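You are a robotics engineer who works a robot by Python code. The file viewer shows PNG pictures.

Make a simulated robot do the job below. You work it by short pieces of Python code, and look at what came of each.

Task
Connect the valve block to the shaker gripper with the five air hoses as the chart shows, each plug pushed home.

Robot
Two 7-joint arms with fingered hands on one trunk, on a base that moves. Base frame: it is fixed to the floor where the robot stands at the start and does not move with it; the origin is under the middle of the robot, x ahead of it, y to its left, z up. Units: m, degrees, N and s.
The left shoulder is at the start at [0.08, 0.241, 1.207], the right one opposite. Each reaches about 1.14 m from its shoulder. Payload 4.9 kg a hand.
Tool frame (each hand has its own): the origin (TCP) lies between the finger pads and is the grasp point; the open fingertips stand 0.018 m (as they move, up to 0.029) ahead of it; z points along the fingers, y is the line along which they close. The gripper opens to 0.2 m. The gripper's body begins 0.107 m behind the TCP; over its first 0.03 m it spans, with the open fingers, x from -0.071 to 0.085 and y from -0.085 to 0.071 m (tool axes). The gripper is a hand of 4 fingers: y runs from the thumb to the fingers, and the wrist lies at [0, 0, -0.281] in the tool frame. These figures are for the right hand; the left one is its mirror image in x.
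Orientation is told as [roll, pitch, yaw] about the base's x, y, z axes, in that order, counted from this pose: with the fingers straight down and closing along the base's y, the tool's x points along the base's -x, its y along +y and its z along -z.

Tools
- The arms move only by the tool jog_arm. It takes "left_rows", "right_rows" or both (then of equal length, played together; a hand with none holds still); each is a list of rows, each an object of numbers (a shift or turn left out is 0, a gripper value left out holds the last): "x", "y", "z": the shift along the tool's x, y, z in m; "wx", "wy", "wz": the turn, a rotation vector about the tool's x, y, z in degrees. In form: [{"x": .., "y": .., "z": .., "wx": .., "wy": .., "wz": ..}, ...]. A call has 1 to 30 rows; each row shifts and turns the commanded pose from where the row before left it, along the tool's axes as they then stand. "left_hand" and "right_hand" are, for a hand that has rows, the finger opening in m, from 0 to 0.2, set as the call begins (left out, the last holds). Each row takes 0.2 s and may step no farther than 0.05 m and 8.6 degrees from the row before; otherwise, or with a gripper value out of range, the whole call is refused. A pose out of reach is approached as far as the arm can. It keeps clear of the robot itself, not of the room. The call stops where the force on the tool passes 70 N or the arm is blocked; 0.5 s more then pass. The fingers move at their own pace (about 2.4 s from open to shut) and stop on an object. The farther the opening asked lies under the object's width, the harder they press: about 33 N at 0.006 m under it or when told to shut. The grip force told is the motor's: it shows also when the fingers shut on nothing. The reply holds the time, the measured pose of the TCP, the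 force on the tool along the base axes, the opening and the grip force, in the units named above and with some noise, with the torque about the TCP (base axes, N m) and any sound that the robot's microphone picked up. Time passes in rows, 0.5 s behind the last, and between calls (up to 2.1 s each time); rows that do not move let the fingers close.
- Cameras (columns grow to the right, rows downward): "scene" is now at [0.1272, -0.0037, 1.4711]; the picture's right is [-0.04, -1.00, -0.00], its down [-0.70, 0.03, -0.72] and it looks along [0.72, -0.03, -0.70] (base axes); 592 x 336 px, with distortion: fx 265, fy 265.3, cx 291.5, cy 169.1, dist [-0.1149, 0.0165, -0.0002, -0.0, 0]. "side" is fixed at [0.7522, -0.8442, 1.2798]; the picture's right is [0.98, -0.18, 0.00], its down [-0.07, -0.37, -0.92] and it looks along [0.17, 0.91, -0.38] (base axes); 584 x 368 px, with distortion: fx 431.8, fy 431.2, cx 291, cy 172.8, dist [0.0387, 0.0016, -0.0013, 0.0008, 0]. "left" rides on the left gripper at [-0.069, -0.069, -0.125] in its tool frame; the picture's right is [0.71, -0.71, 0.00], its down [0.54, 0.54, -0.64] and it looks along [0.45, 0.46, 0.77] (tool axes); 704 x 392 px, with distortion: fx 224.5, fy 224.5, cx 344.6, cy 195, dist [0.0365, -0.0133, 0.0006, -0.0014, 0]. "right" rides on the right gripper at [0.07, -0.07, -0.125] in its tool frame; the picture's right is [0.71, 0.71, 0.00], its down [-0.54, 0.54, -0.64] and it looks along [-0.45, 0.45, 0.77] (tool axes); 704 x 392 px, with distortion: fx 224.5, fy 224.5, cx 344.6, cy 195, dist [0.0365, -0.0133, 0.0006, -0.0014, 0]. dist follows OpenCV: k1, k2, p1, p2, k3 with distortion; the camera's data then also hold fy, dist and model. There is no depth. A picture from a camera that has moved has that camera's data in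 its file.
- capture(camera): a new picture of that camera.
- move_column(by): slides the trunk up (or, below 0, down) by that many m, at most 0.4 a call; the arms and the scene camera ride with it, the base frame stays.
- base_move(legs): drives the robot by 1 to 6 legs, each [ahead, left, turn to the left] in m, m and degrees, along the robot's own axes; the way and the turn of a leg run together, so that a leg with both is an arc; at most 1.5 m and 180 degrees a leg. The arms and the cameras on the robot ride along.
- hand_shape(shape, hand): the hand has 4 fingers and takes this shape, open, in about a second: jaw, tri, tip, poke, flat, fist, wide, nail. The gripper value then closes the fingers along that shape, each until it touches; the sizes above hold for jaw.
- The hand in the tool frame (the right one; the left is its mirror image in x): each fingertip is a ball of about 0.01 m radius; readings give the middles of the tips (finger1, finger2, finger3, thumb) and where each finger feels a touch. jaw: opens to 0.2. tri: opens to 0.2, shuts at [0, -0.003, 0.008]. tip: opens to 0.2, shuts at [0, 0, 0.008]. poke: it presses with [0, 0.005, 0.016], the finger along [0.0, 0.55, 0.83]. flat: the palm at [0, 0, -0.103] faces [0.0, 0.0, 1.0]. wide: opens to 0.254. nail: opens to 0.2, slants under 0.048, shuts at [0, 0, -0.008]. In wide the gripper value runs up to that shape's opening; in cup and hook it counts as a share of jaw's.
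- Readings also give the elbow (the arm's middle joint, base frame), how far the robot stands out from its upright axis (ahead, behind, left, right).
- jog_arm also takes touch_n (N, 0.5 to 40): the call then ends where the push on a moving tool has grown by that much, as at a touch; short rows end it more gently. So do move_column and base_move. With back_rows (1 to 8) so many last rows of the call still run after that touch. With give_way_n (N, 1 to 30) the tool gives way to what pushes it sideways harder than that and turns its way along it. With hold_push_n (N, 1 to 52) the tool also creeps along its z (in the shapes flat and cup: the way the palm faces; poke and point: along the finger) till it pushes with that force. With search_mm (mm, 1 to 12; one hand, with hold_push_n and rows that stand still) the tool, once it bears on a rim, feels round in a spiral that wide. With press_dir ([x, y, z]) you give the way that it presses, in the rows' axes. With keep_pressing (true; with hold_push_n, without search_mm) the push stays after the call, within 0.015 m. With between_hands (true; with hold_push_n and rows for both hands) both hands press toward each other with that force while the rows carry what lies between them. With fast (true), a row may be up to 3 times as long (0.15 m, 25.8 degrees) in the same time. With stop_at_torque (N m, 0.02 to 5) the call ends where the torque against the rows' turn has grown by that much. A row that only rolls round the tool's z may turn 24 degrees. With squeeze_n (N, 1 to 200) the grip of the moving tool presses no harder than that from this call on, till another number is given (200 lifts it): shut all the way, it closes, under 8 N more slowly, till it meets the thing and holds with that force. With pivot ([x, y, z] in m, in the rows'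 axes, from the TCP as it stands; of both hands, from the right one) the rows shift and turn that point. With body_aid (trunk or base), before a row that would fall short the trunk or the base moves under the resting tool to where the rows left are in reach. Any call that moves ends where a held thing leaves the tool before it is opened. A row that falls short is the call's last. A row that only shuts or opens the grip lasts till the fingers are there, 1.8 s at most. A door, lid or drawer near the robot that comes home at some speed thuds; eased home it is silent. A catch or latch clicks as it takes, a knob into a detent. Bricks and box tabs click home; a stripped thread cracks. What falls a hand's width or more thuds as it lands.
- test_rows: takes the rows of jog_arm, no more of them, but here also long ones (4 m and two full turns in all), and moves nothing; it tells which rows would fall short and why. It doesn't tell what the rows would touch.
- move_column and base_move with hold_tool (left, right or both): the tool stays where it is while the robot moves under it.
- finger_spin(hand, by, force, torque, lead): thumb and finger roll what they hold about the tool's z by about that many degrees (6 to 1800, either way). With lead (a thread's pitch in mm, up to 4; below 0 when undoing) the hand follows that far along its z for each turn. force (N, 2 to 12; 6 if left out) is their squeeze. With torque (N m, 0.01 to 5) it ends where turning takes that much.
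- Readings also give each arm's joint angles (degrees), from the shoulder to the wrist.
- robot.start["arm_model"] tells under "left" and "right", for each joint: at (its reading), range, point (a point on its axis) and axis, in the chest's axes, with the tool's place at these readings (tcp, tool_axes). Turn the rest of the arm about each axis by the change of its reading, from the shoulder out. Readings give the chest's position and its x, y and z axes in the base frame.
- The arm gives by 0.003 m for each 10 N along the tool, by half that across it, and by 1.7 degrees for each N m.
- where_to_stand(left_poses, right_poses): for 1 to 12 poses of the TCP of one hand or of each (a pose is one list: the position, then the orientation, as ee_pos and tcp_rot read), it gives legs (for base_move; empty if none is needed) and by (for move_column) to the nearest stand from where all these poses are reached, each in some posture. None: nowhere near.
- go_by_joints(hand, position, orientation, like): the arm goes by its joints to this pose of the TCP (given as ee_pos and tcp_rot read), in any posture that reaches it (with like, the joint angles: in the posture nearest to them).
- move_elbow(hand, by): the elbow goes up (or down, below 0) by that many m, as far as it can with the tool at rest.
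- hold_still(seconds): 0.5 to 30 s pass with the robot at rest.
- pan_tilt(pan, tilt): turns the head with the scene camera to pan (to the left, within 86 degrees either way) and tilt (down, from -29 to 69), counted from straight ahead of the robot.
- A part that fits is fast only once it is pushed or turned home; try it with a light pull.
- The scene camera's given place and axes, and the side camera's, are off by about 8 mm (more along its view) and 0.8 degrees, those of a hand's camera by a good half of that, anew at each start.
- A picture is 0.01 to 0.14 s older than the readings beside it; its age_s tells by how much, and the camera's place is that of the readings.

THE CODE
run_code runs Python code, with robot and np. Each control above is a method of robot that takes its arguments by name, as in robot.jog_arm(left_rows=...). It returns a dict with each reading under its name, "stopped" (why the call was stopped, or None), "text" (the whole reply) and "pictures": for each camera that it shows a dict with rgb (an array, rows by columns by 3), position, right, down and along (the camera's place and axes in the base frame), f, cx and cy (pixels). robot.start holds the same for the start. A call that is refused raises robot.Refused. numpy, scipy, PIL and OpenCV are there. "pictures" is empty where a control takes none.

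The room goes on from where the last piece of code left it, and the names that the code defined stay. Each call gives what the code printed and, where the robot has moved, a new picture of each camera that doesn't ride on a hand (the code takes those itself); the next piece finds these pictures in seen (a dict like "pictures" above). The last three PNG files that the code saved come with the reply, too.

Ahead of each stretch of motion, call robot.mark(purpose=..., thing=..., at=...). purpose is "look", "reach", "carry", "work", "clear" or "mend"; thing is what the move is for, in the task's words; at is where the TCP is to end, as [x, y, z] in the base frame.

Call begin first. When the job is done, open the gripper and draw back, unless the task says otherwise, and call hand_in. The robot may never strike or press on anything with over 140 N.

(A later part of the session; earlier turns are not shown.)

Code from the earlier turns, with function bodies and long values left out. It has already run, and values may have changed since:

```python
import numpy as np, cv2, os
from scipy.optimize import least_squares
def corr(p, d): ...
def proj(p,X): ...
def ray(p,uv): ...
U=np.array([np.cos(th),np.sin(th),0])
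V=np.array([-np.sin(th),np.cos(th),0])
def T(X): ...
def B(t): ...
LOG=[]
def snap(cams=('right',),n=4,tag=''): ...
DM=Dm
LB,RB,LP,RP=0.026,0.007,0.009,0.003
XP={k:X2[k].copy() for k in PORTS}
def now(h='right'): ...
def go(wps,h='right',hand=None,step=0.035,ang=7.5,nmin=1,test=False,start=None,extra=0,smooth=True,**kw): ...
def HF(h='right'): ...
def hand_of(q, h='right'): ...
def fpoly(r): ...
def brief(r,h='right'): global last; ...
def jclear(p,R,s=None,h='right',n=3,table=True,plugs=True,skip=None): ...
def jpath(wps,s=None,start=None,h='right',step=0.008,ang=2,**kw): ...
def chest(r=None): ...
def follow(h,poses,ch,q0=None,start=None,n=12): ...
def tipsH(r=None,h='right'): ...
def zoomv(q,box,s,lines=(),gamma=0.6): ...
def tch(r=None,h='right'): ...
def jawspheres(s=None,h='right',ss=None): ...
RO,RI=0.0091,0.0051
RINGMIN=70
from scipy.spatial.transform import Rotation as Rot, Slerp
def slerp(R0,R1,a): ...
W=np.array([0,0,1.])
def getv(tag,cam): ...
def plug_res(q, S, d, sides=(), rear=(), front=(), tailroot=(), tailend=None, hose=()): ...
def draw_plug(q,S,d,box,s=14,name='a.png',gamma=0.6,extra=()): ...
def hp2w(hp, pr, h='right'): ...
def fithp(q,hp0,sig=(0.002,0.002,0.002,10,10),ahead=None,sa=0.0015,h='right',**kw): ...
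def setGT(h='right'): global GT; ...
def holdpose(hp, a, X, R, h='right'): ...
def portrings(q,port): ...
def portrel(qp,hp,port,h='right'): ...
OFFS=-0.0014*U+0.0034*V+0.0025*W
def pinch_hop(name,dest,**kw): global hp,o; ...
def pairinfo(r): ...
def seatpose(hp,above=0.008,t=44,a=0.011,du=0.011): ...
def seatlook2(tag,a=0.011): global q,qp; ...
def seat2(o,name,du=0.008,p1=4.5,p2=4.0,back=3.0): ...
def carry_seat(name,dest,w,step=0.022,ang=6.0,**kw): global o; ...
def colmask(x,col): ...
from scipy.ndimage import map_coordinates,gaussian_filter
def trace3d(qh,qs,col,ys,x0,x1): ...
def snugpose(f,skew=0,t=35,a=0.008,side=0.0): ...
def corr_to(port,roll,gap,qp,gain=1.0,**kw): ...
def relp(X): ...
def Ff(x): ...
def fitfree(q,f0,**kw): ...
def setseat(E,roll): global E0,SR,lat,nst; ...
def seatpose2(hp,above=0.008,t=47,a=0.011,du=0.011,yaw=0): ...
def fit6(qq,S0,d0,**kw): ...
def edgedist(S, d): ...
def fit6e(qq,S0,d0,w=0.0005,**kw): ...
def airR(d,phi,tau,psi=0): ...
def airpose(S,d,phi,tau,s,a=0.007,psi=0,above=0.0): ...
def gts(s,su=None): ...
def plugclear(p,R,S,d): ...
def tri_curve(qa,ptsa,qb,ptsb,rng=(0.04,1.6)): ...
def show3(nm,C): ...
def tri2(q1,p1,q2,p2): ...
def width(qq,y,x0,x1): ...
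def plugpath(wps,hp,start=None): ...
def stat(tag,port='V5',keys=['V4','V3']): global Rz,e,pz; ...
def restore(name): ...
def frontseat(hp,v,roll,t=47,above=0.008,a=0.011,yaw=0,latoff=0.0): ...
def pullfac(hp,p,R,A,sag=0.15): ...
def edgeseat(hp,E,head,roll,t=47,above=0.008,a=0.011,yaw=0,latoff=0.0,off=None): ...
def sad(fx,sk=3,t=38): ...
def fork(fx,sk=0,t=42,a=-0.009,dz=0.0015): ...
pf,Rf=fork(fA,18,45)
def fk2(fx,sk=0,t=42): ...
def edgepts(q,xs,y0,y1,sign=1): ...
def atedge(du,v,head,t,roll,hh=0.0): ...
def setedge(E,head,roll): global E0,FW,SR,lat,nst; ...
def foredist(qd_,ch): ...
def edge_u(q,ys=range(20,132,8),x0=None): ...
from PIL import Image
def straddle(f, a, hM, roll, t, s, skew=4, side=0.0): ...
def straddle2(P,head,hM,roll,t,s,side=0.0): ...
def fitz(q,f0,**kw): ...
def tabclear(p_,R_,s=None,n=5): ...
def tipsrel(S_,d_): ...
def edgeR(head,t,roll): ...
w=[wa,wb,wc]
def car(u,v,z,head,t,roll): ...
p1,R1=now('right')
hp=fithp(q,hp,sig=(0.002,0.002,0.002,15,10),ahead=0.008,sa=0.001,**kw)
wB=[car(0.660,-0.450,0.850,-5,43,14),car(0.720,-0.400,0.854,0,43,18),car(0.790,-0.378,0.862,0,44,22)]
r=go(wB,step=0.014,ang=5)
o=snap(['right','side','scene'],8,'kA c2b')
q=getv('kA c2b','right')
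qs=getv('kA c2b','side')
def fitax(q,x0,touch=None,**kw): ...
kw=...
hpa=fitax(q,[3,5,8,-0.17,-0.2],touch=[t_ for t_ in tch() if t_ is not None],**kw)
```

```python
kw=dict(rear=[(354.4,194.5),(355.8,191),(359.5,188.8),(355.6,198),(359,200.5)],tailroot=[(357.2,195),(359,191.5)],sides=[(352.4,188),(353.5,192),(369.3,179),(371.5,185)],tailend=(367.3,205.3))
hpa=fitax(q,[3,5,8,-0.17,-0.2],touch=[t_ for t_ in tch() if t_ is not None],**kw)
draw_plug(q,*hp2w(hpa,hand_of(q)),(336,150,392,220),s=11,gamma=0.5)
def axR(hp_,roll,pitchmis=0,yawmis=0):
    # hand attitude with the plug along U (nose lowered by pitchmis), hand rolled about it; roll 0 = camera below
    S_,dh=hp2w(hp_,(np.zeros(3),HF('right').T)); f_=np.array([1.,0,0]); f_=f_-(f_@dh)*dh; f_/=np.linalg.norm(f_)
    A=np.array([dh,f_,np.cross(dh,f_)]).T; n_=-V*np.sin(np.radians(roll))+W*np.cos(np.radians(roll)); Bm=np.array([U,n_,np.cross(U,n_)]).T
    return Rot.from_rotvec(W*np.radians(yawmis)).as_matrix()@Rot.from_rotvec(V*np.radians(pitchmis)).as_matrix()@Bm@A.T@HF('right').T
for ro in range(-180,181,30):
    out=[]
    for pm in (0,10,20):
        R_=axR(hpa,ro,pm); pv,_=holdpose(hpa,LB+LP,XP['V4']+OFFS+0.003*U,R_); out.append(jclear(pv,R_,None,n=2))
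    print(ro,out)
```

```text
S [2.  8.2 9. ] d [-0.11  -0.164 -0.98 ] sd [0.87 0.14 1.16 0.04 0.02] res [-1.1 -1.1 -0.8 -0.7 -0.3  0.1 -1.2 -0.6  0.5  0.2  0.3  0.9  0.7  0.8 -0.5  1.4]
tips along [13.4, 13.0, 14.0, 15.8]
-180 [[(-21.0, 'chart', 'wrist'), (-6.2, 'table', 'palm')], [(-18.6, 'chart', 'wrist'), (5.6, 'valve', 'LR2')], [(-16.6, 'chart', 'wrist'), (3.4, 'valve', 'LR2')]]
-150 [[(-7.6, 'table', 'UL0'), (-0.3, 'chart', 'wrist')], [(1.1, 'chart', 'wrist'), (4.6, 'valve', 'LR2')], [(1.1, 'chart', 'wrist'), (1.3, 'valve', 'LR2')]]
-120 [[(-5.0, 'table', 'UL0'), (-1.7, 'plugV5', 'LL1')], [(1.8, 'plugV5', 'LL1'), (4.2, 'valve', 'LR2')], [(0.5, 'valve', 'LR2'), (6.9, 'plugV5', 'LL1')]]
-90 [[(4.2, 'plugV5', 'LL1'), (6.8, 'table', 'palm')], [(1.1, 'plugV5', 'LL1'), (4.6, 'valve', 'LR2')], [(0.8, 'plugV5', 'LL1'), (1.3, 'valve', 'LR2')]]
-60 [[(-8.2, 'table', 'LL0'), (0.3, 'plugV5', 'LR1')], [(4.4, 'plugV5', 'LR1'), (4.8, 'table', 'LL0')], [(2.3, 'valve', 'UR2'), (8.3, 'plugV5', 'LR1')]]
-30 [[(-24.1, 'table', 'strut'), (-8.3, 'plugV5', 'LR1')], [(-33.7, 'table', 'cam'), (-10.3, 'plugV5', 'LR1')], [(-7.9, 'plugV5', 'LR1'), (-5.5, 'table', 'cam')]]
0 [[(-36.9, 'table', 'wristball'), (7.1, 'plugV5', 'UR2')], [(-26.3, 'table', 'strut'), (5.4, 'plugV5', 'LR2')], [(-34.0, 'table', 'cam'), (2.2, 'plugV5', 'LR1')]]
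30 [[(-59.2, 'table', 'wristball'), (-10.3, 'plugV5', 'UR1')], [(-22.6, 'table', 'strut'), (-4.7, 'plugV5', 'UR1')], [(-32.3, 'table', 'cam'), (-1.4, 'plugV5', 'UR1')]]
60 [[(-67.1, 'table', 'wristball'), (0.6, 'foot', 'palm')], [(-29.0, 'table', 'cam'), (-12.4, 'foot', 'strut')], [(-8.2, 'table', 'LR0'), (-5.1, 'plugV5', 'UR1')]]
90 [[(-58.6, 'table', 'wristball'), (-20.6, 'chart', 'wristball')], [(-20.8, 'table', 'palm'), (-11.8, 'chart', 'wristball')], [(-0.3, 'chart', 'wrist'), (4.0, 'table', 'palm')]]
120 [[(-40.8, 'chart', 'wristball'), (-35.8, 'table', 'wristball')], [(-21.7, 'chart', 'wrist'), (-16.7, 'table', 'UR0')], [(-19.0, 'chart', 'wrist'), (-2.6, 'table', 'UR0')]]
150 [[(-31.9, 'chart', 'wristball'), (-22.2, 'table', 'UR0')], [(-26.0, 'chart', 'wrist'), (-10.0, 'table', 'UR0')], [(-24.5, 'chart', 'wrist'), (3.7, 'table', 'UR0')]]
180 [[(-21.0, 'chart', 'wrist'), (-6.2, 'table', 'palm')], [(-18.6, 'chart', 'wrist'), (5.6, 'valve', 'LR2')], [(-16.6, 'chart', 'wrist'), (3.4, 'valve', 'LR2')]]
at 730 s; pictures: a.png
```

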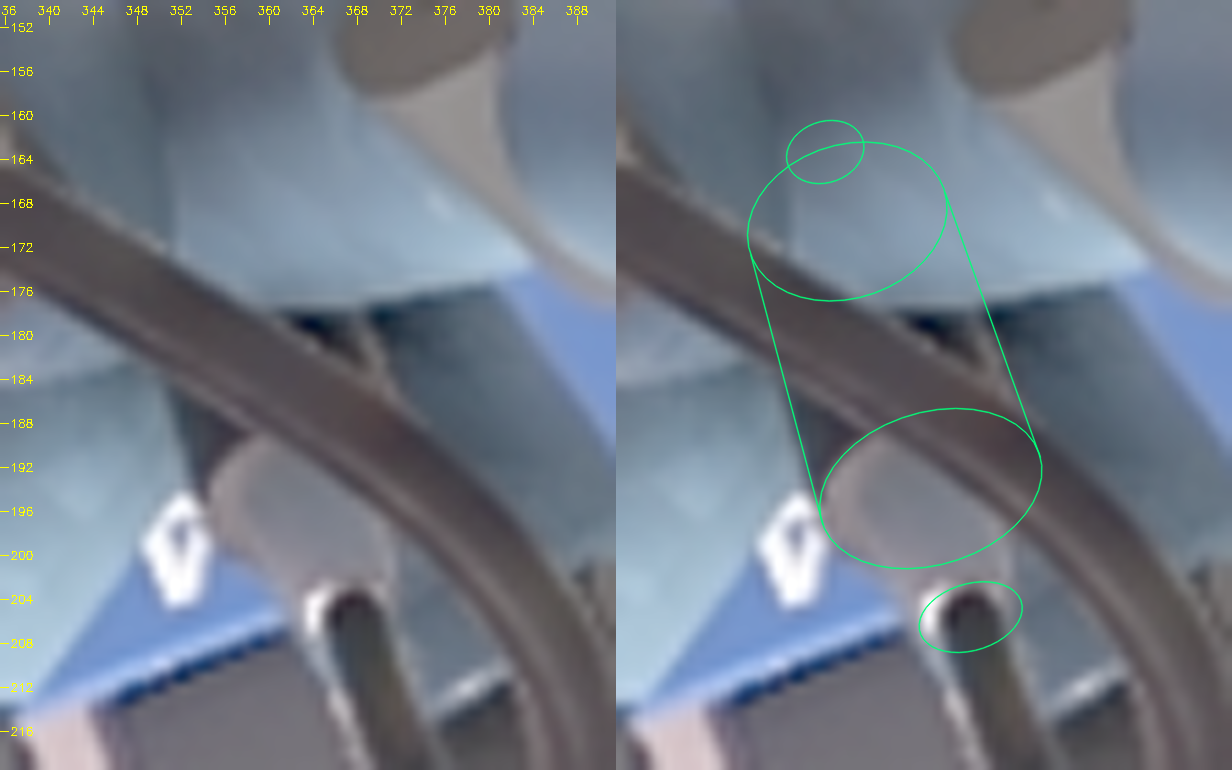

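```python
o=snap(['left'],6,'kA c2l'); ql=getv('kA c2l','left')
print(T(ql['position']),T(ql['along']),np.round(proj(ql,XP['V4']),1))
Image.fromarray(cv2.resize(ql['rgb'],None,fx=2,fy=2,interpolation=cv2.INTER_CUBIC)).save('c.png')
for ro in (-105,-100,-95,-90,-85,-80,-75):
    out=[]
    for pm in (0,5):
        R_=axR(hpa,ro,pm); pv,_=holdpose(hpa,LB+LP,XP['V4']+OFFS+0.007*U,R_); out.append(jclear(pv,R_,None,n=4))
    print(ro,out)
Rf=axR(hpa,-90,3); p1,R1=now('right')
w=[(B([0.815,-0.385,0.915]),slerp(R1,Rf,0.3)),(B([0.845,-0.380,0.930]),slerp(R1,Rf,0.7)),holdpose(hpa,LB+LP,XP['V4']+OFFS-0.055*U+0.045*W,Rf),holdpose(hpa,LB+LP,XP['V4']+OFFS-0.020*U+0.012*W,Rf)]
print(np.degrees(np.linalg.norm(Rot.from_matrix(Rf@R1.T).as_rotvec())))
print(jpath(w)); 
for o_ in follow('right',w,chest(last)): print(o_)
go(w,step=0.015,ang=6,test=True)
```

```text
Traceback (most recent call last):
  File "code550", line 2, in <module>
    o=snap(['left'],6,'kA c2l'); ql=getv('kA c2l','left')
                                    ~~~~^^^^^^^^^^^^^^^^^
  File "code190", line 2, in getv
    i=vi(tag,cam); return cc(VIEWS[i]) if isinstance(i,(int,np.integer)) else cc(i)
                          ~~^^^^^^^^^^
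  File "code18", line 3, in cc
    def cc(p): return corr(p,DM[p['cam']])
                             ~~^^^^^^^^^^
KeyError: 'left'
at 730 s; pictures: none, as the robot has not moved
```

```python
ql=o['left']
print(T(ql['position']),T(ql['along']),np.round(proj(ql,XP['V4']),1))
Image.fromarray(cv2.resize(ql['rgb'],None,fx=2,fy=2,interpolation=cv2.INTER_CUBIC)).save('c.png')
for ro in (-105,-100,-95,-90,-85,-80,-75):
    out=[]
    for pm in (0,5):
        R_=axR(hpa,ro,pm); pv,_=holdpose(hpa,LB+LP,XP['V4']+OFFS+0.007*U,R_); out.append(jclear(pv,R_,None,n=4))
    print(ro,out)
Rf=axR(hpa,-90,3); p1,R1=now('right')
w=[(B([0.815,-0.385,0.915]),slerp(R1,Rf,0.3)),(B([0.845,-0.380,0.930]),slerp(R1,Rf,0.7)),holdpose(hpa,LB+LP,XP['V4']+OFFS-0.055*U+0.045*W,Rf),holdpose(hpa,LB+LP,XP['V4']+OFFS-0.020*U+0.012*W,Rf)]
print(np.degrees(np.linalg.norm(Rot.from_matrix(Rf@R1.T).as_rotvec())))
print(jpath(w)); 
for o_ in follow('right',w,chest(last)): print(o_)
go(w,step=0.015,ang=6,test=True)
print(DM)
```

```text
[ 0.9983 -0.0867  1.584 ] [-0.4568  0.4531 -0.7656] [[ 456.4 -109.5]]
-105 [[(-3.7, 'plugV5', 'LL1'), (0.9, 'table', 'UL0'), (3.3, 'valve', 'LR2'), (25.4, 'sol4', 'LR2')], [(-4.6, 'plugV5', 'LL1'), (1.9, 'valve', 'LR2'), (8.0, 'table', 'UL0'), (22.6, 'sol4', 'LR2')]]
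-100 [[(-1.6, 'plugV5', 'LL1'), (3.3, 'valve', 'LR2'), (3.5, 'table', 'UL0'), (25.8, 'sol4', 'LR2')], [(-3.3, 'plugV5', 'LL1'), (1.9, 'valve', 'LR2'), (10.5, 'table', 'UL0'), (23.1, 'sol4', 'LR2')]]
-95 [[(0.9, 'plugV5', 'LL1'), (3.3, 'valve', 'LR2'), (6.4, 'table', 'UL0'), (26.3, 'sol4', 'LR2')], [(-1.2, 'plugV5', 'LL1'), (2.0, 'valve', 'LR2'), (13.4, 'table', 'UL0'), (23.6, 'sol4', 'LR2')]]
-90 [[(3.2, 'plugV5', 'LL1'), (3.3, 'valve', 'LR2'), (6.8, 'table', 'palm'), (26.9, 'sol4', 'LR2')], [(1.2, 'plugV5', 'LL1'), (2.0, 'valve', 'LR2'), (16.5, 'table', 'UL0'), (24.3, 'sol4', 'LR2')]]
-85 [[(3.3, 'valve', 'LR2'), (5.0, 'plugV5', 'LL1'), (5.1, 'table', 'palm'), (27.5, 'sol4', 'LR2')], [(2.1, 'valve', 'LR2'), (3.8, 'plugV5', 'LL1'), (15.1, 'table', 'LL0'), (25.0, 'sol4', 'LR2')]]
-80 [[(3.3, 'valve', 'LR2'), (3.7, 'table', 'palm'), (7.0, 'plugV5', 'LL1'), (27.6, 'sol4', 'UR2')], [(2.2, 'valve', 'LR2'), (5.8, 'plugV5', 'LL1'), (11.2, 'table', 'LL0'), (25.0, 'sol4', 'UR2')]]
-75 [[(1.2, 'table', 'LL0'), (3.3, 'valve', 'LR2'), (9.1, 'plugV5', 'LL2'), (27.3, 'sol4', 'UR2')], [(2.2, 'valve', 'LR2'), (7.5, 'table', 'LL0'), (7.8, 'plugV5', 'LL1'), (24.7, 'sol4', 'UR2')]]
113.14329629613627
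[(11.7, 'chart', 'palm', 0.84), (14.5, 'plugV5', 'LL2', 1.0), (25.7, 'table', 'UL0', 1.0), (29.6, 'valve', 'LR2', 1.0), (32.7, 'foot', 'UL0', 1.0)]
(np.float64(0.1), 10, [-97, -19, 55, 110, -18, -55, -14], [(189, 'chart', 'fore'), (200, 'gusset-0.2', 'fore')], array([ 0.3 , -0.72,  1.06]))
(np.float64(0.2), 5, [-102, -17, 56, 103, -42, -50, -39], [(160, 'chart', 'fore'), (160, 'gusset-0.2', 'fore')], array([ 0.3 , -0.7 ,  1.06]))
(np.float64(0.0), 4, [-103, -11, 62, 89, -68, -34, -51], [(111, 'chart', 'fore'), (117, 'table', 'fore')], array([ 0.3 , -0.65,  1.05]))
(np.float64(0.1), 4, [-102, 4, 81, 78, -87, -16, -49], [(77, 'chart', 'fore'), (84, 'table', 'fore')], array([ 0.28, -0.55,  1.05]))
24 every row is in reach
right fingertips at the last pose, as now bent (base frame): [[0.991, 0.107, 0.864], [0.98, 0.125, 0.857], [0.982, 0.124, 0.878], [0.99, 0.112, 0.877]]
{'side': array([ 0.0022,  0.0022, -0.0014, -0.0056,  0.0033, -0.0059]), 'scene': array([-0.0024,  0.0004,  0.0145,  0.0008,  0.0109,  0.0095]), 'right': array([-0.0049,  0.0046,  0.0007,  0.0058,  0.0008, -0.0037])}
at 730 s; pictures: scene, side, c.png
```

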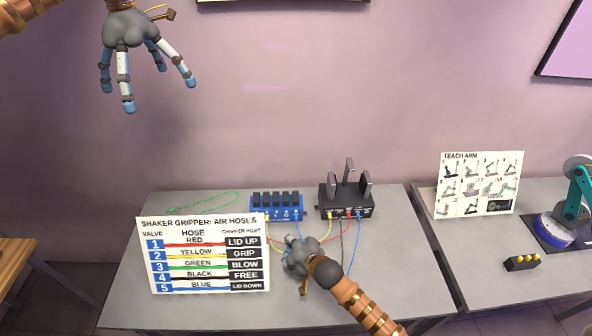

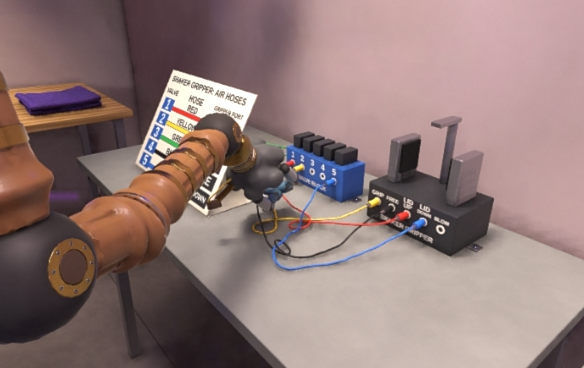

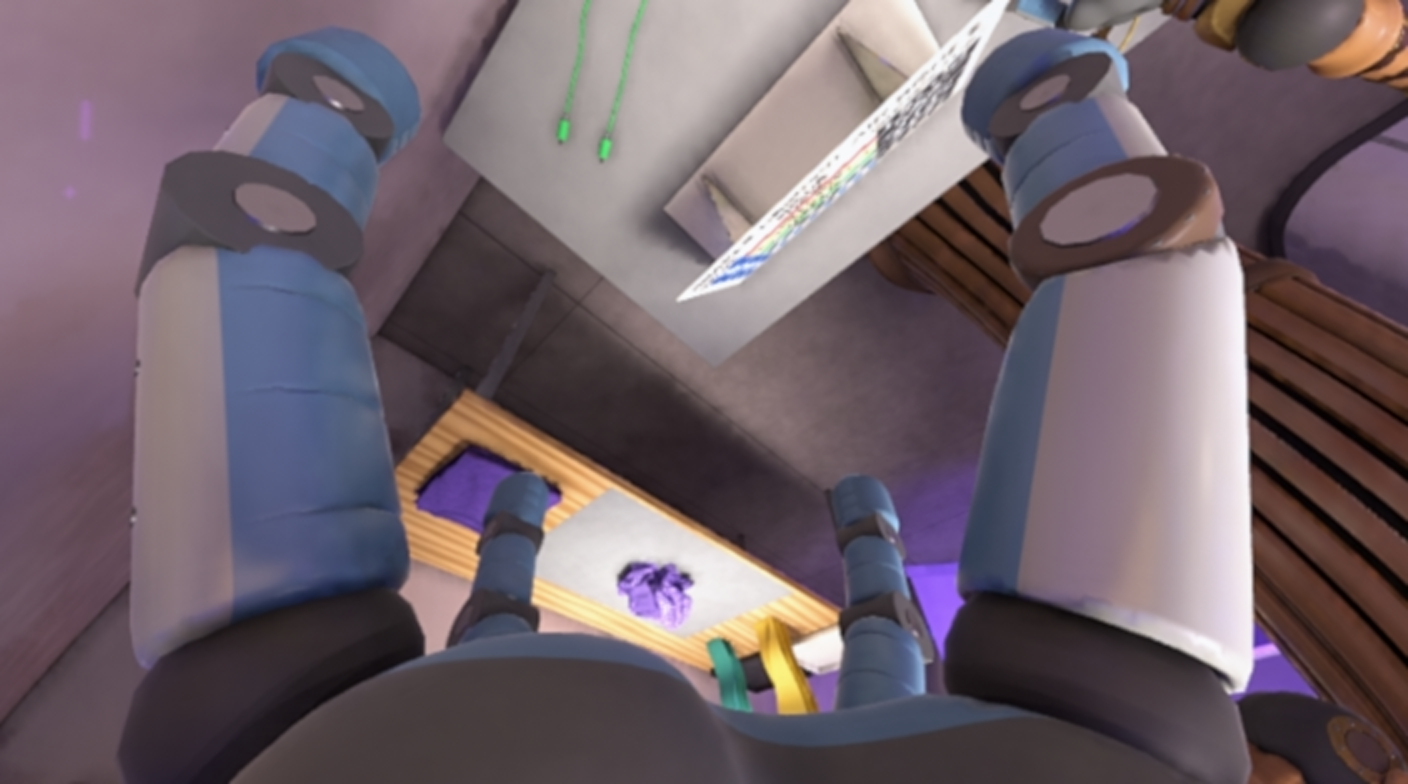

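```python
def vis(cam,p_,R_,hp_,a):
    S_,d_=hp2w(hp_,(p_,R_)); X=S_+a*d_; Ssp,Nn=jawspheres(None,'right'); P=Ssp[:,:3]@R_.T+p_; c=np.array(cam['position']); e_=(c-X)/np.linalg.norm(c-X)
    w_=P-X; t_=np.maximum(w_@e_,0); dd=np.linalg.norm(w_-t_[:,None]*e_,axis=1)-Ssp[:,3]+0.0008; i=dd.argmin()
    return round(dd[i]*1000,1),Nn[i],round(np.degrees(np.arccos(-e_@d_)))
Rf=axR(hpa,-83,3)
w=[(B([0.812,-0.395,0.912]),slerp(R1,Rf,0.3)),(B([0.840,-0.395,0.925]),slerp(R1,Rf,0.7)),holdpose(hpa,LB+LP,XP['V4']+OFFS-0.055*U+0.045*W-0.012*V,Rf),holdpose(hpa,LB+LP,XP['V4']+OFFS-0.020*U+0.012*W,Rf),holdpose(hpa,LB+LP,XP['V4']+OFFS-0.005*U,Rf)]
qsc=getv('kA c2b','scene')
for p_,R_ in [(p1,R1)]+w: print(np.round(T(p_),3),[vis(qs,p_,R_,hpa,a) for a in (0.028,0.035)],[vis(qsc,p_,R_,hpa,a) for a in (0.028,0.035)])
for ym in (-10,-20,-30):
    p_,R_=holdpose(hpa,LB+LP,XP['V4']+OFFS-0.055*U+0.045*W-0.06*V,axR(hpa,-70,10,ym)); print(ym,[vis(qs,p_,R_,hpa,a) for a in (0.028,0.035)],jclear(p_,R_,None))
print(jpath(w))
```

```text
[ 0.802 -0.382  0.872] [(np.float64(-1.5), 'LR2', 38), (np.float64(-2.8), 'LR2', 38)] [(np.float64(-2.8), 'palm', 14), (np.float64(-3.1), 'UL2', 14)]
[ 0.812 -0.395  0.912] [(np.float64(-6.6), 'LR2', 48), (np.float64(-5.6), 'LR2', 48)] [(np.float64(-7.0), 'palm', 19), (np.float64(-6.3), 'palm', 18)]
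[ 0.84  -0.395  0.925] [(np.float64(-5.6), 'LR2', 53), (np.float64(-5.4), 'LR1', 53)] [(np.float64(-6.8), 'UR0', 38), (np.float64(-8.1), 'UR2', 38)]
[ 0.882 -0.377  0.902] [(np.float64(-2.3), 'LL2', 51), (np.float64(0.0), 'LR2', 51)] [(np.float64(-4.3), 'UR2', 52), (np.float64(-1.0), 'UR2', 52)]
[ 0.917 -0.365  0.869] [(np.float64(-2.2), 'LR2', 50), (np.float64(-0.5), 'LR2', 50)] [(np.float64(-4.1), 'UR2', 51), (np.float64(-1.0), 'UR2', 51)]
[ 0.932 -0.365  0.857] [(np.float64(-2.3), 'LR2', 50), (np.float64(-0.8), 'LR2', 49)] [(np.float64(-4.1), 'UR2', 51), (np.float64(-1.0), 'UR2', 51)]
-10 [(np.float64(-3.6), 'LR2', 56), (np.float64(-0.7), 'LR2', 55)] [(47.0, 'plugV5', 'UL2'), (54.7, 'chart', 'palm'), (55.6, 'table', 'LL0')]
-20 [(np.float64(-2.1), 'LR2', 65), (np.float64(2.7), 'LR2', 65)] [(31.0, 'chart', 'palm'), (45.1, 'plugV5', 'UL2'), (55.6, 'table', 'LL0')]
-30 [(np.float64(-0.1), 'LR2', 74), (np.float64(5.7), 'LR2', 74)] [(13.1, 'chart', 'palm'), (43.1, 'plugV5', 'UL2'), (55.6, 'table', 'LL0')]
[(8.2, 'plugV5', 'LL1', 1.0), (11.0, 'table', 'LL0', 1.0), (14.6, 'valve', 'LR2', 1.0), (25.8, 'chart', 'palm', 0.89), (29.3, 'foot', 'UL0', 1.0)]
at 730 s; pictures: none, as the robot has not moved
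```

```python
w=[(B([0.812,-0.395,0.910]),slerp(R1,Rf,0.3)),(B([0.835,-0.392,0.918]),slerp(R1,Rf,0.7)),holdpose(hpa,LB+LP,XP['V4']+OFFS-0.060*U+0.035*W-0.010*V,Rf)]
print(jpath(w))
robot.mark(purpose='carry',thing='second black hose plug to valve 4',at=holdpose(hpa,LB+LP,XP['V4']+OFFS-0.005*U,Rf)[0].tolist())
r=go(w,step=0.012,ang=5,hand=0.004,squeeze_n=22); pairinfo(r)
o=snap(['right','scene','side'],6,'kA c3'); q=getv('kA c3','right'); qs=getv('kA c3','side'); setGT()
draw_plug(q,*hp2w(hpa,hand_of(q)),(336,150,392,220),s=11,gamma=0.5)
Image.fromarray(np.hstack([zoomv(o['scene'],(240,170,400,300),5,gamma=0.8),zoomv(o['side'],(230,140,390,270),5,gamma=0.8)])).save('b.png')
Image.fromarray(cv2.resize(q['rgb'],None,fx=2,fy=2,interpolation=cv2.INTER_CUBIC)).save('c.png')
```

```text
[(25.5, 'chart', 'palm', 1.0), (46.0, 'table', 'LL0', 1.0), (49.0, 'plugV5', 'LL2', 1.0), (59.0, 'foot', 'UL0', 1.0), (70.1, 'valve', 'LR2', 1.0)]
t 735.7 stop None | T [ 0.8785 -0.3743  0.894 ] rpy [-71.3, -51.2, 111.0] F [-0.8 -0.  -0.7] M [-0.   -0.01  0.01] open 0.0186 grip 21.8 q [-86.1, -9.4, 49.4, 88.5, -73.1, -28.9, -42.0] elb [ 0.27 -0.65  1.05] {'right_touch': [[0.0076, -0.0032, 0.0026], [0.0021, 0.0104, 0.0059], [-0.0037, -0.0003, 0.0044], None], "right joints allow a turn about the tool's z of": [210.0, -130.0], 'stops so far': 1}
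 settled [ 0.8781 -0.3752  0.8933] err [ 1.2 -0.1  1. ] [ 0.28  0.02 -0.28]
[[-11.1, 4.2, -2.7], [9.1, 11.8, -5.6], [6.5, -7.5, -2.8], [-5.7, -6.2, -3.0]] [[-7.6, 3.1, -2.6], [5.9, 8.8, -5.9], [2.4, -2.8, -4.4], None] pair 11.6
at 736 s; pictures: scene, side, a.png, b.png, c.png
```

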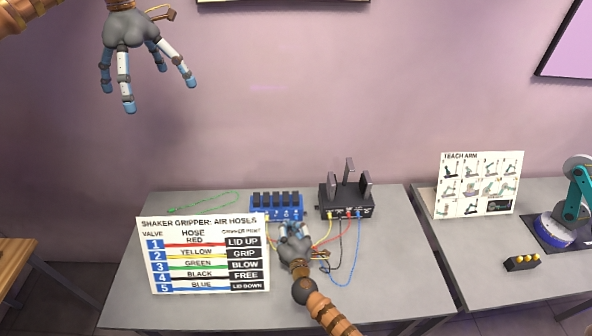

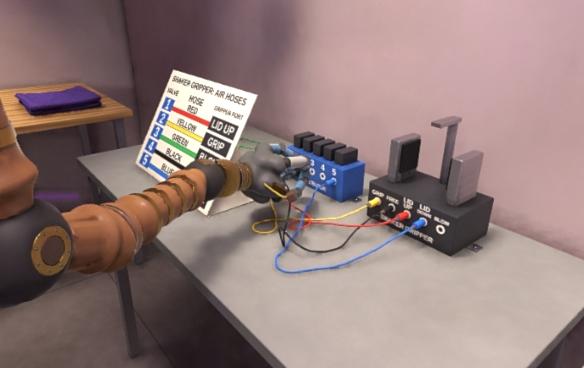

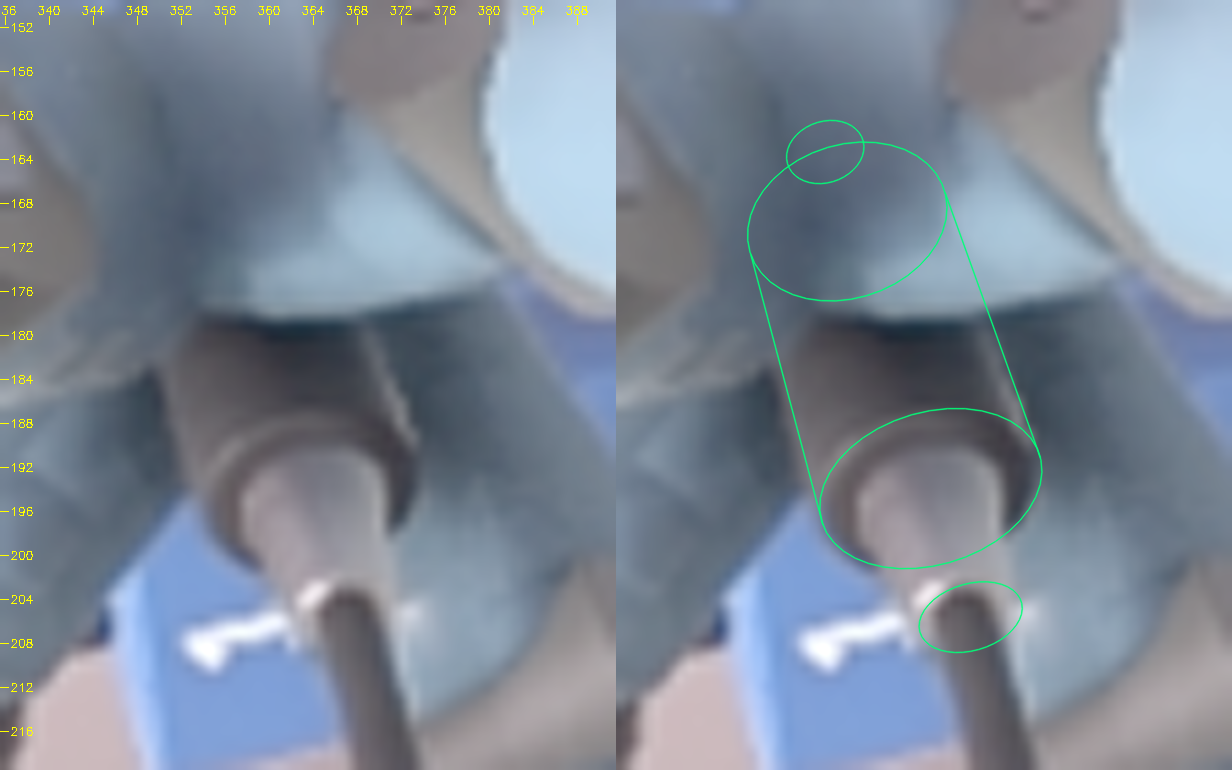

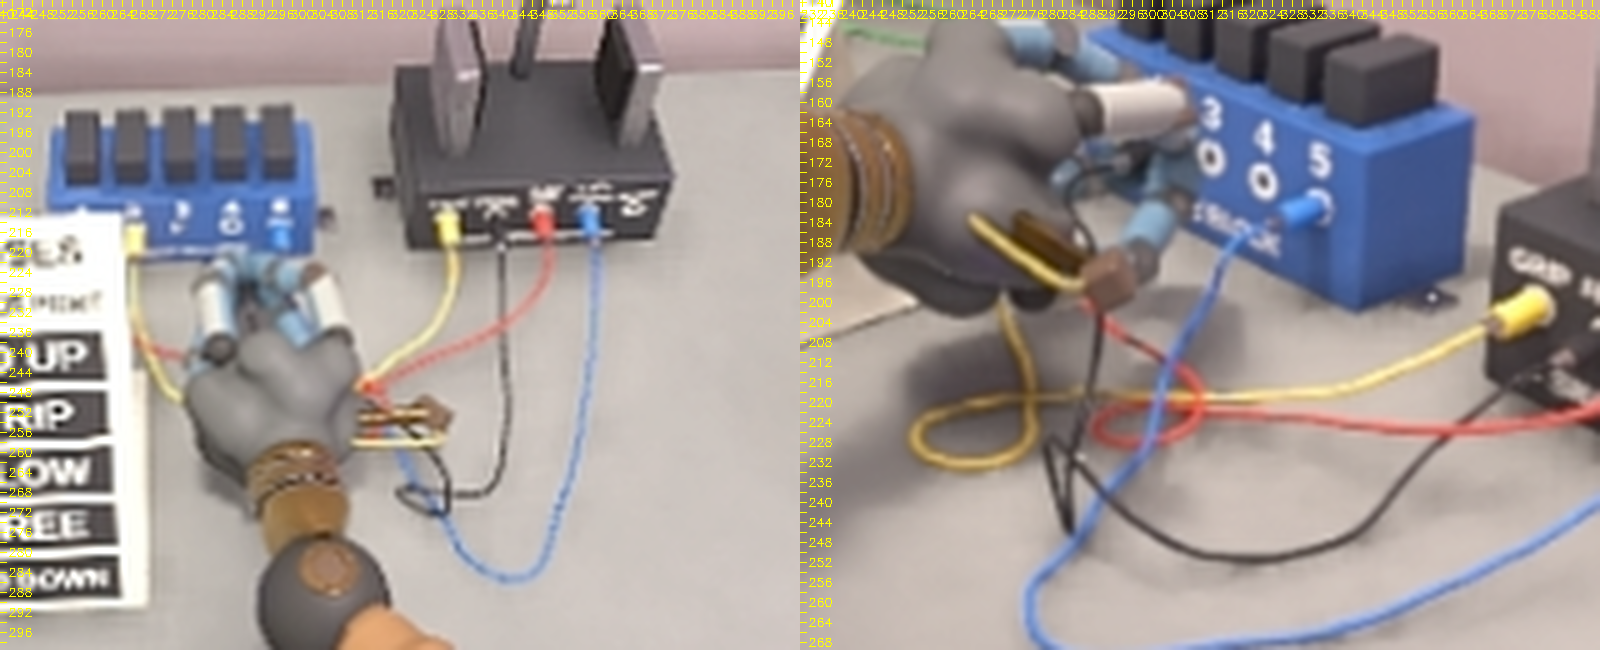

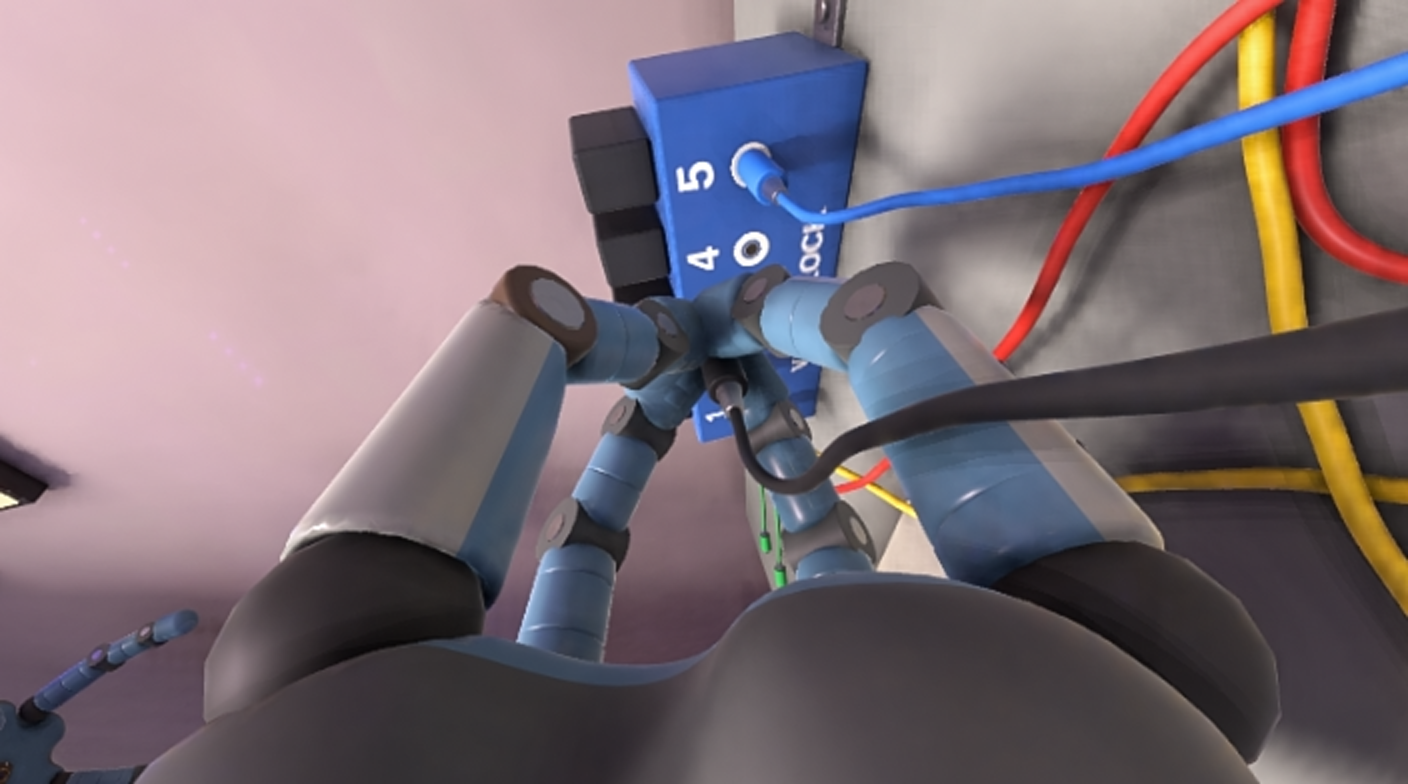

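```python
snap(['right'],16,'kA c3b'); q=getv('kA c3b','right')
Image.fromarray(zoomv(q,(344,172,380,214),24,gamma=0.55)).save('a.png')
Image.fromarray(zoomv(q,(330,60,400,140),12,gamma=0.9)).save('b.png')
print(RO,RI)
TT=[(tipsH(r_),tch(r_)) for r_ in LOG[-3:]]; print(TT)
```

```text
0.0091 0.0051
[(array([[-11.8,  12.1,  -5.6],
       [  7.5,   6.1,  -3.2],
       [  7.6,  -8.9,  -4.9],
       [-12.8, -13.4,  -6.1]]), [[-11.5, 5.4, -4.0], [1.8, 1.8, -7.6], [2.9, -4.9, -6.8], [-10.6, -7.1, -5.5]]), (array([[-11.9,   5.1,  -2.6],
       [  9.2,  12.6,  -5.8],
       [  7.6,  -8.5,  -3.1],
       [ -7.8,  -8.4,  -3.2]]), [[-7.2, 3.3, -3.1], [5.9, 9.5, -5.8], [2.1, -3.0, -4.2], None]), (array([[-11.1,   4.2,  -2.7],
       [  9.1,  11.8,  -5.6],
       [  6.5,  -7.5,  -2.8],
       [ -5.7,  -6.2,  -3. ]]), [[-7.6, 3.1, -2.6], [5.9, 8.8, -5.9], [2.4, -2.8, -4.4], None])]
at 736 s; pictures: a.png, b.png
```

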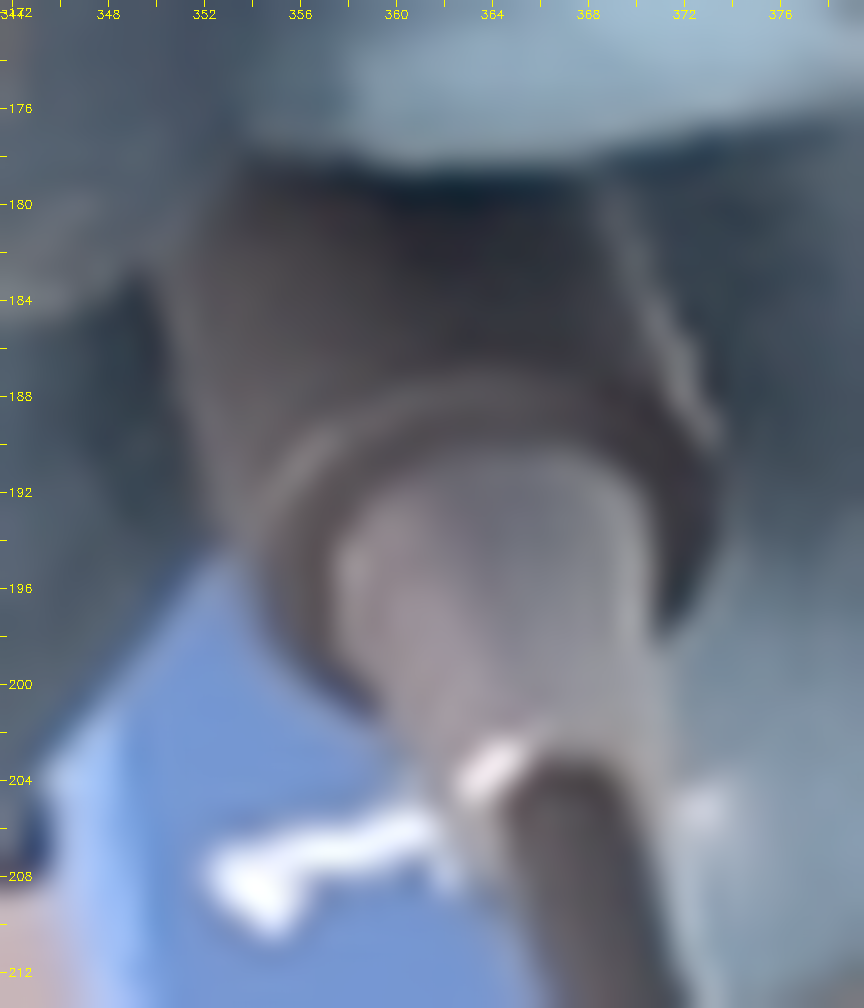

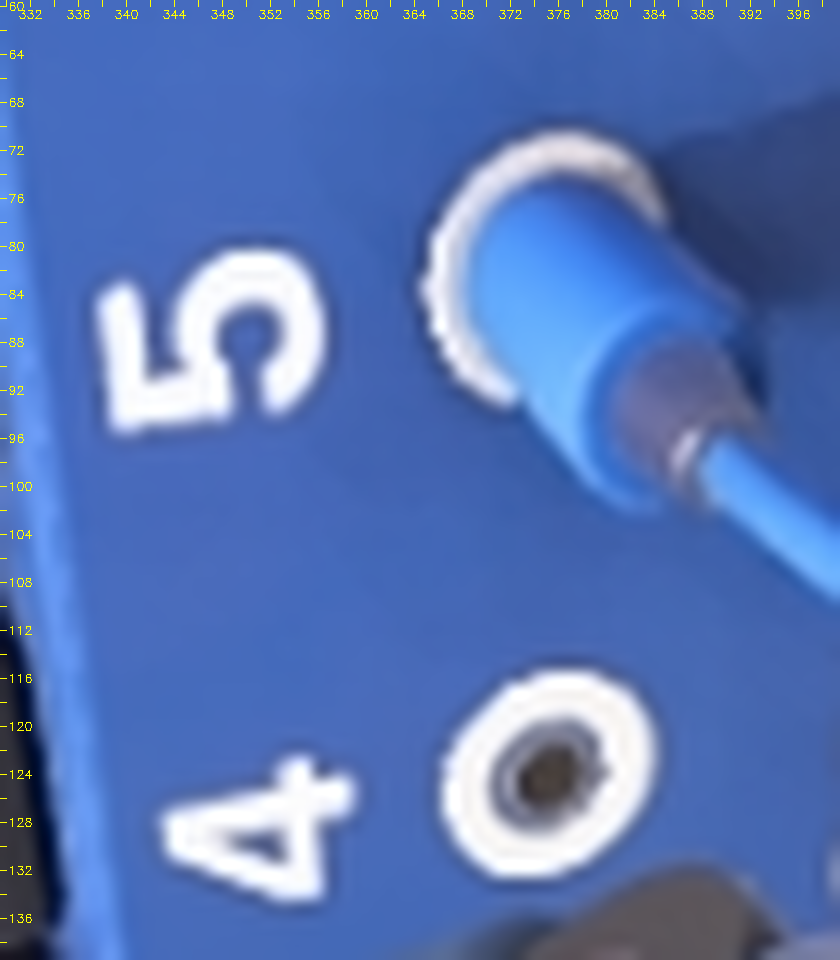

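```python
kw=dict(rear=[(354.2,195.5),(355.2,191.3),(358.5,188.5),(364,186.9),(370,187.7),(373.7,192),(372.8,196),(356,199.7),(359,202)],tailroot=[(357.3,195),(358.7,192),(362,190.2),(365.5,190),(369,191),(370.7,194)],sides=[(350.2,184),(352.3,192),(369.8,180),(372.7,186.5)],tailend=(367.1,205.3))
tcs=[t_ for r_ in LOG[-2:] for t_ in tch(r_) if t_ is not None]
hpa=fitax(q,[2,8,9,-0.11,-0.16],touch=tcs,**kw)
hpn=fitax(q,[2,8,9,-0.11,-0.16],touch=None,**kw)
for h_ in (hpa,hpn): S_,d_=hp2w(h_,(np.zeros(3),HF('right').T)); print('nipple in hand',np.round((S_+0.035*d_)*1000,1))
draw_plug(q,*hp2w(hpa,hand_of(q)),(340,160,384,216),s=14,gamma=0.55)
def outer(q,k,g,na=64):
    X=XP[k]; rs=np.arange(0.006,0.0135,0.0002); out=[]
    for a in np.arange(na)*2*np.pi/na:
        d=np.cos(a)*V+np.sin(a)*W; uv=proj(q,X+rs[:,None]*d)
        if uv.min()<2 or uv[:,0].max()>701 or uv[:,1].max()>389: continue
        pf=map_coordinates(g,[uv[:,1],uv[:,0]],order=1); i=pf[:22].argmax(); hi=pf[i]; lo=np.median(pf[min(i+14,len(pf)-4):])
        if hi<RINGMIN or lo>0.55*hi: continue
        to=(hi+lo)/2; j=i
        while j<len(pf)-1 and pf[j+1]>to: j+=1
        if j>=len(pf)-1: continue
        ro=rs[j]+0.0002*(pf[j]-to)/(pf[j]-pf[j+1]); out.append((k,proj(q,X+d*ro)[0]))
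    return out
def pnpo(q0,keys,prior=(0.002,0.002),its=4):
    g=q0['rgb'].astype(float).min(2); x=np.zeros(6); q=q0
    for it in range(its):
        E=[e for k in keys for e in outer(q,k,g)]; C=np.array([XP[e[0]] for e in E]); Po=np.array([e[1] for e in E])
        def rad(qq):
            d=np.array([ray(qq,u_) for u_ in Po]).reshape(-1,3); s=((C-qq['position'])@U)/(d@U); return np.linalg.norm(qq['position']+d*s[:,None]-C,axis=1)
        s=least_squares(lambda d:np.r_[(rad(corr(q0,d))-RO)/0.0003,d[:3]/prior[0],d[3:]/prior[1]],x,x_scale=0.001,loss='soft_l1'); x=s.x; q=corr(q0,x)
    print({k:sum(e[0]==k for e in E) for k in keys},'shift',np.round(T(q['position']-q0['position'])*1000,1),np.round(np.degrees(x[3:]),2),'rms %.2f'%(np.std(s.fun[:-6])*0.3),'radius %.2f'%(np.median(rad(q))*1000)); return q
qp=pnpo(q,['V4','V5']); portrel(qp,hpa,'V4')
print('pose shift',np.round(T(hand_of(qp)[0]-hand_of(q)[0])*1000,1),'OFFS',T(OFFS)*1000)
kb=dict(rear=[(378,94),(379.3,89),(383,85.7),(388,85.2),(379,99),(383,102)],tailroot=[(380.5,94),(382,90),(386,87.5),(390,89)],sides=[(373.5,93),(377.5,99),(382,78),(388,83)],front=[(368.8,84),(370.5,78),(376,74.5)],tailend=(389.3,97.3))
def Fb(x):
    d=U+x[3]*V+x[4]*W; d/=np.linalg.norm(d); return plug_res(qp,XP['V5']+B(x[:3])/1000,d,**kb)
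o_=least_squares(Fb,[-27,0,0,0,0]); print(np.round(o_.x,3),np.round(o_.fun,1))
draw_plug(qp,XP['V5']-0.027*U,U,(356,64,404,138),s=12,name='b.png',gamma=0.9,extra=portrings(qp,'V4')+portrings(qp,'V5'))
```

```text
S [ 0.4  7.8 11.9] d [-0.027 -0.142 -0.989] sd [0.66 0.13 0.9  0.03 0.02] res [ 0.  -0.1  0.2  1.1 -0.9  0.4  0.2 -0.3 -0.3 -0.1 -0.5 -0.9  0.5 -0.6  0.1 -0.3 -1.  -0.8 -0.5  0.5  1.2  0.3  0.1  1.1  0.6 -0.2  1. ]
tips along [15.2, 16.5, 16.5, 16.9]
S [ 1.9  8.  10.1] d [-0.006 -0.13  -0.991] sd [1.29 0.2  1.59 0.04 0.02] res [ 0.6  0.4  0.3  1.3 -0.6  0.6  0.3 -0.2 -0.   0.2 -0.5 -0.7  0.4 -0.4  0.2 -0.2 -0.9 -0.6 -0.4  0.1  0.5]
tips along [13.3, 15.1, 14.8, 14.9]
nipple in hand [ -0.6   2.8 -22.8]
nipple in hand [  1.7   3.5 -24.6]
{'V4': 64, 'V5': 48} shift [-1.1 -1.  -1.8] [-0.01  0.05 -0.03] rms 0.29 radius 9.14
tip rel port: depth -64.0 v -6.8 z 36.8 | yaw 4.6 pitch -3.7
pose shift [-1.2 -1.  -1.9] OFFS [-1.4  3.4  2.5]
[-13.509   5.308  -4.796   0.012   0.02 ] [-0.1  0.6 -0.3  0.1 -0.4  0.1  0.  -0.4 -0.2  0.7 -0.3  0.3  0.5 -0.5 -0.2 -0.   0.2  0.6  0.9]
at 736 s; pictures: a.png, b.png
```

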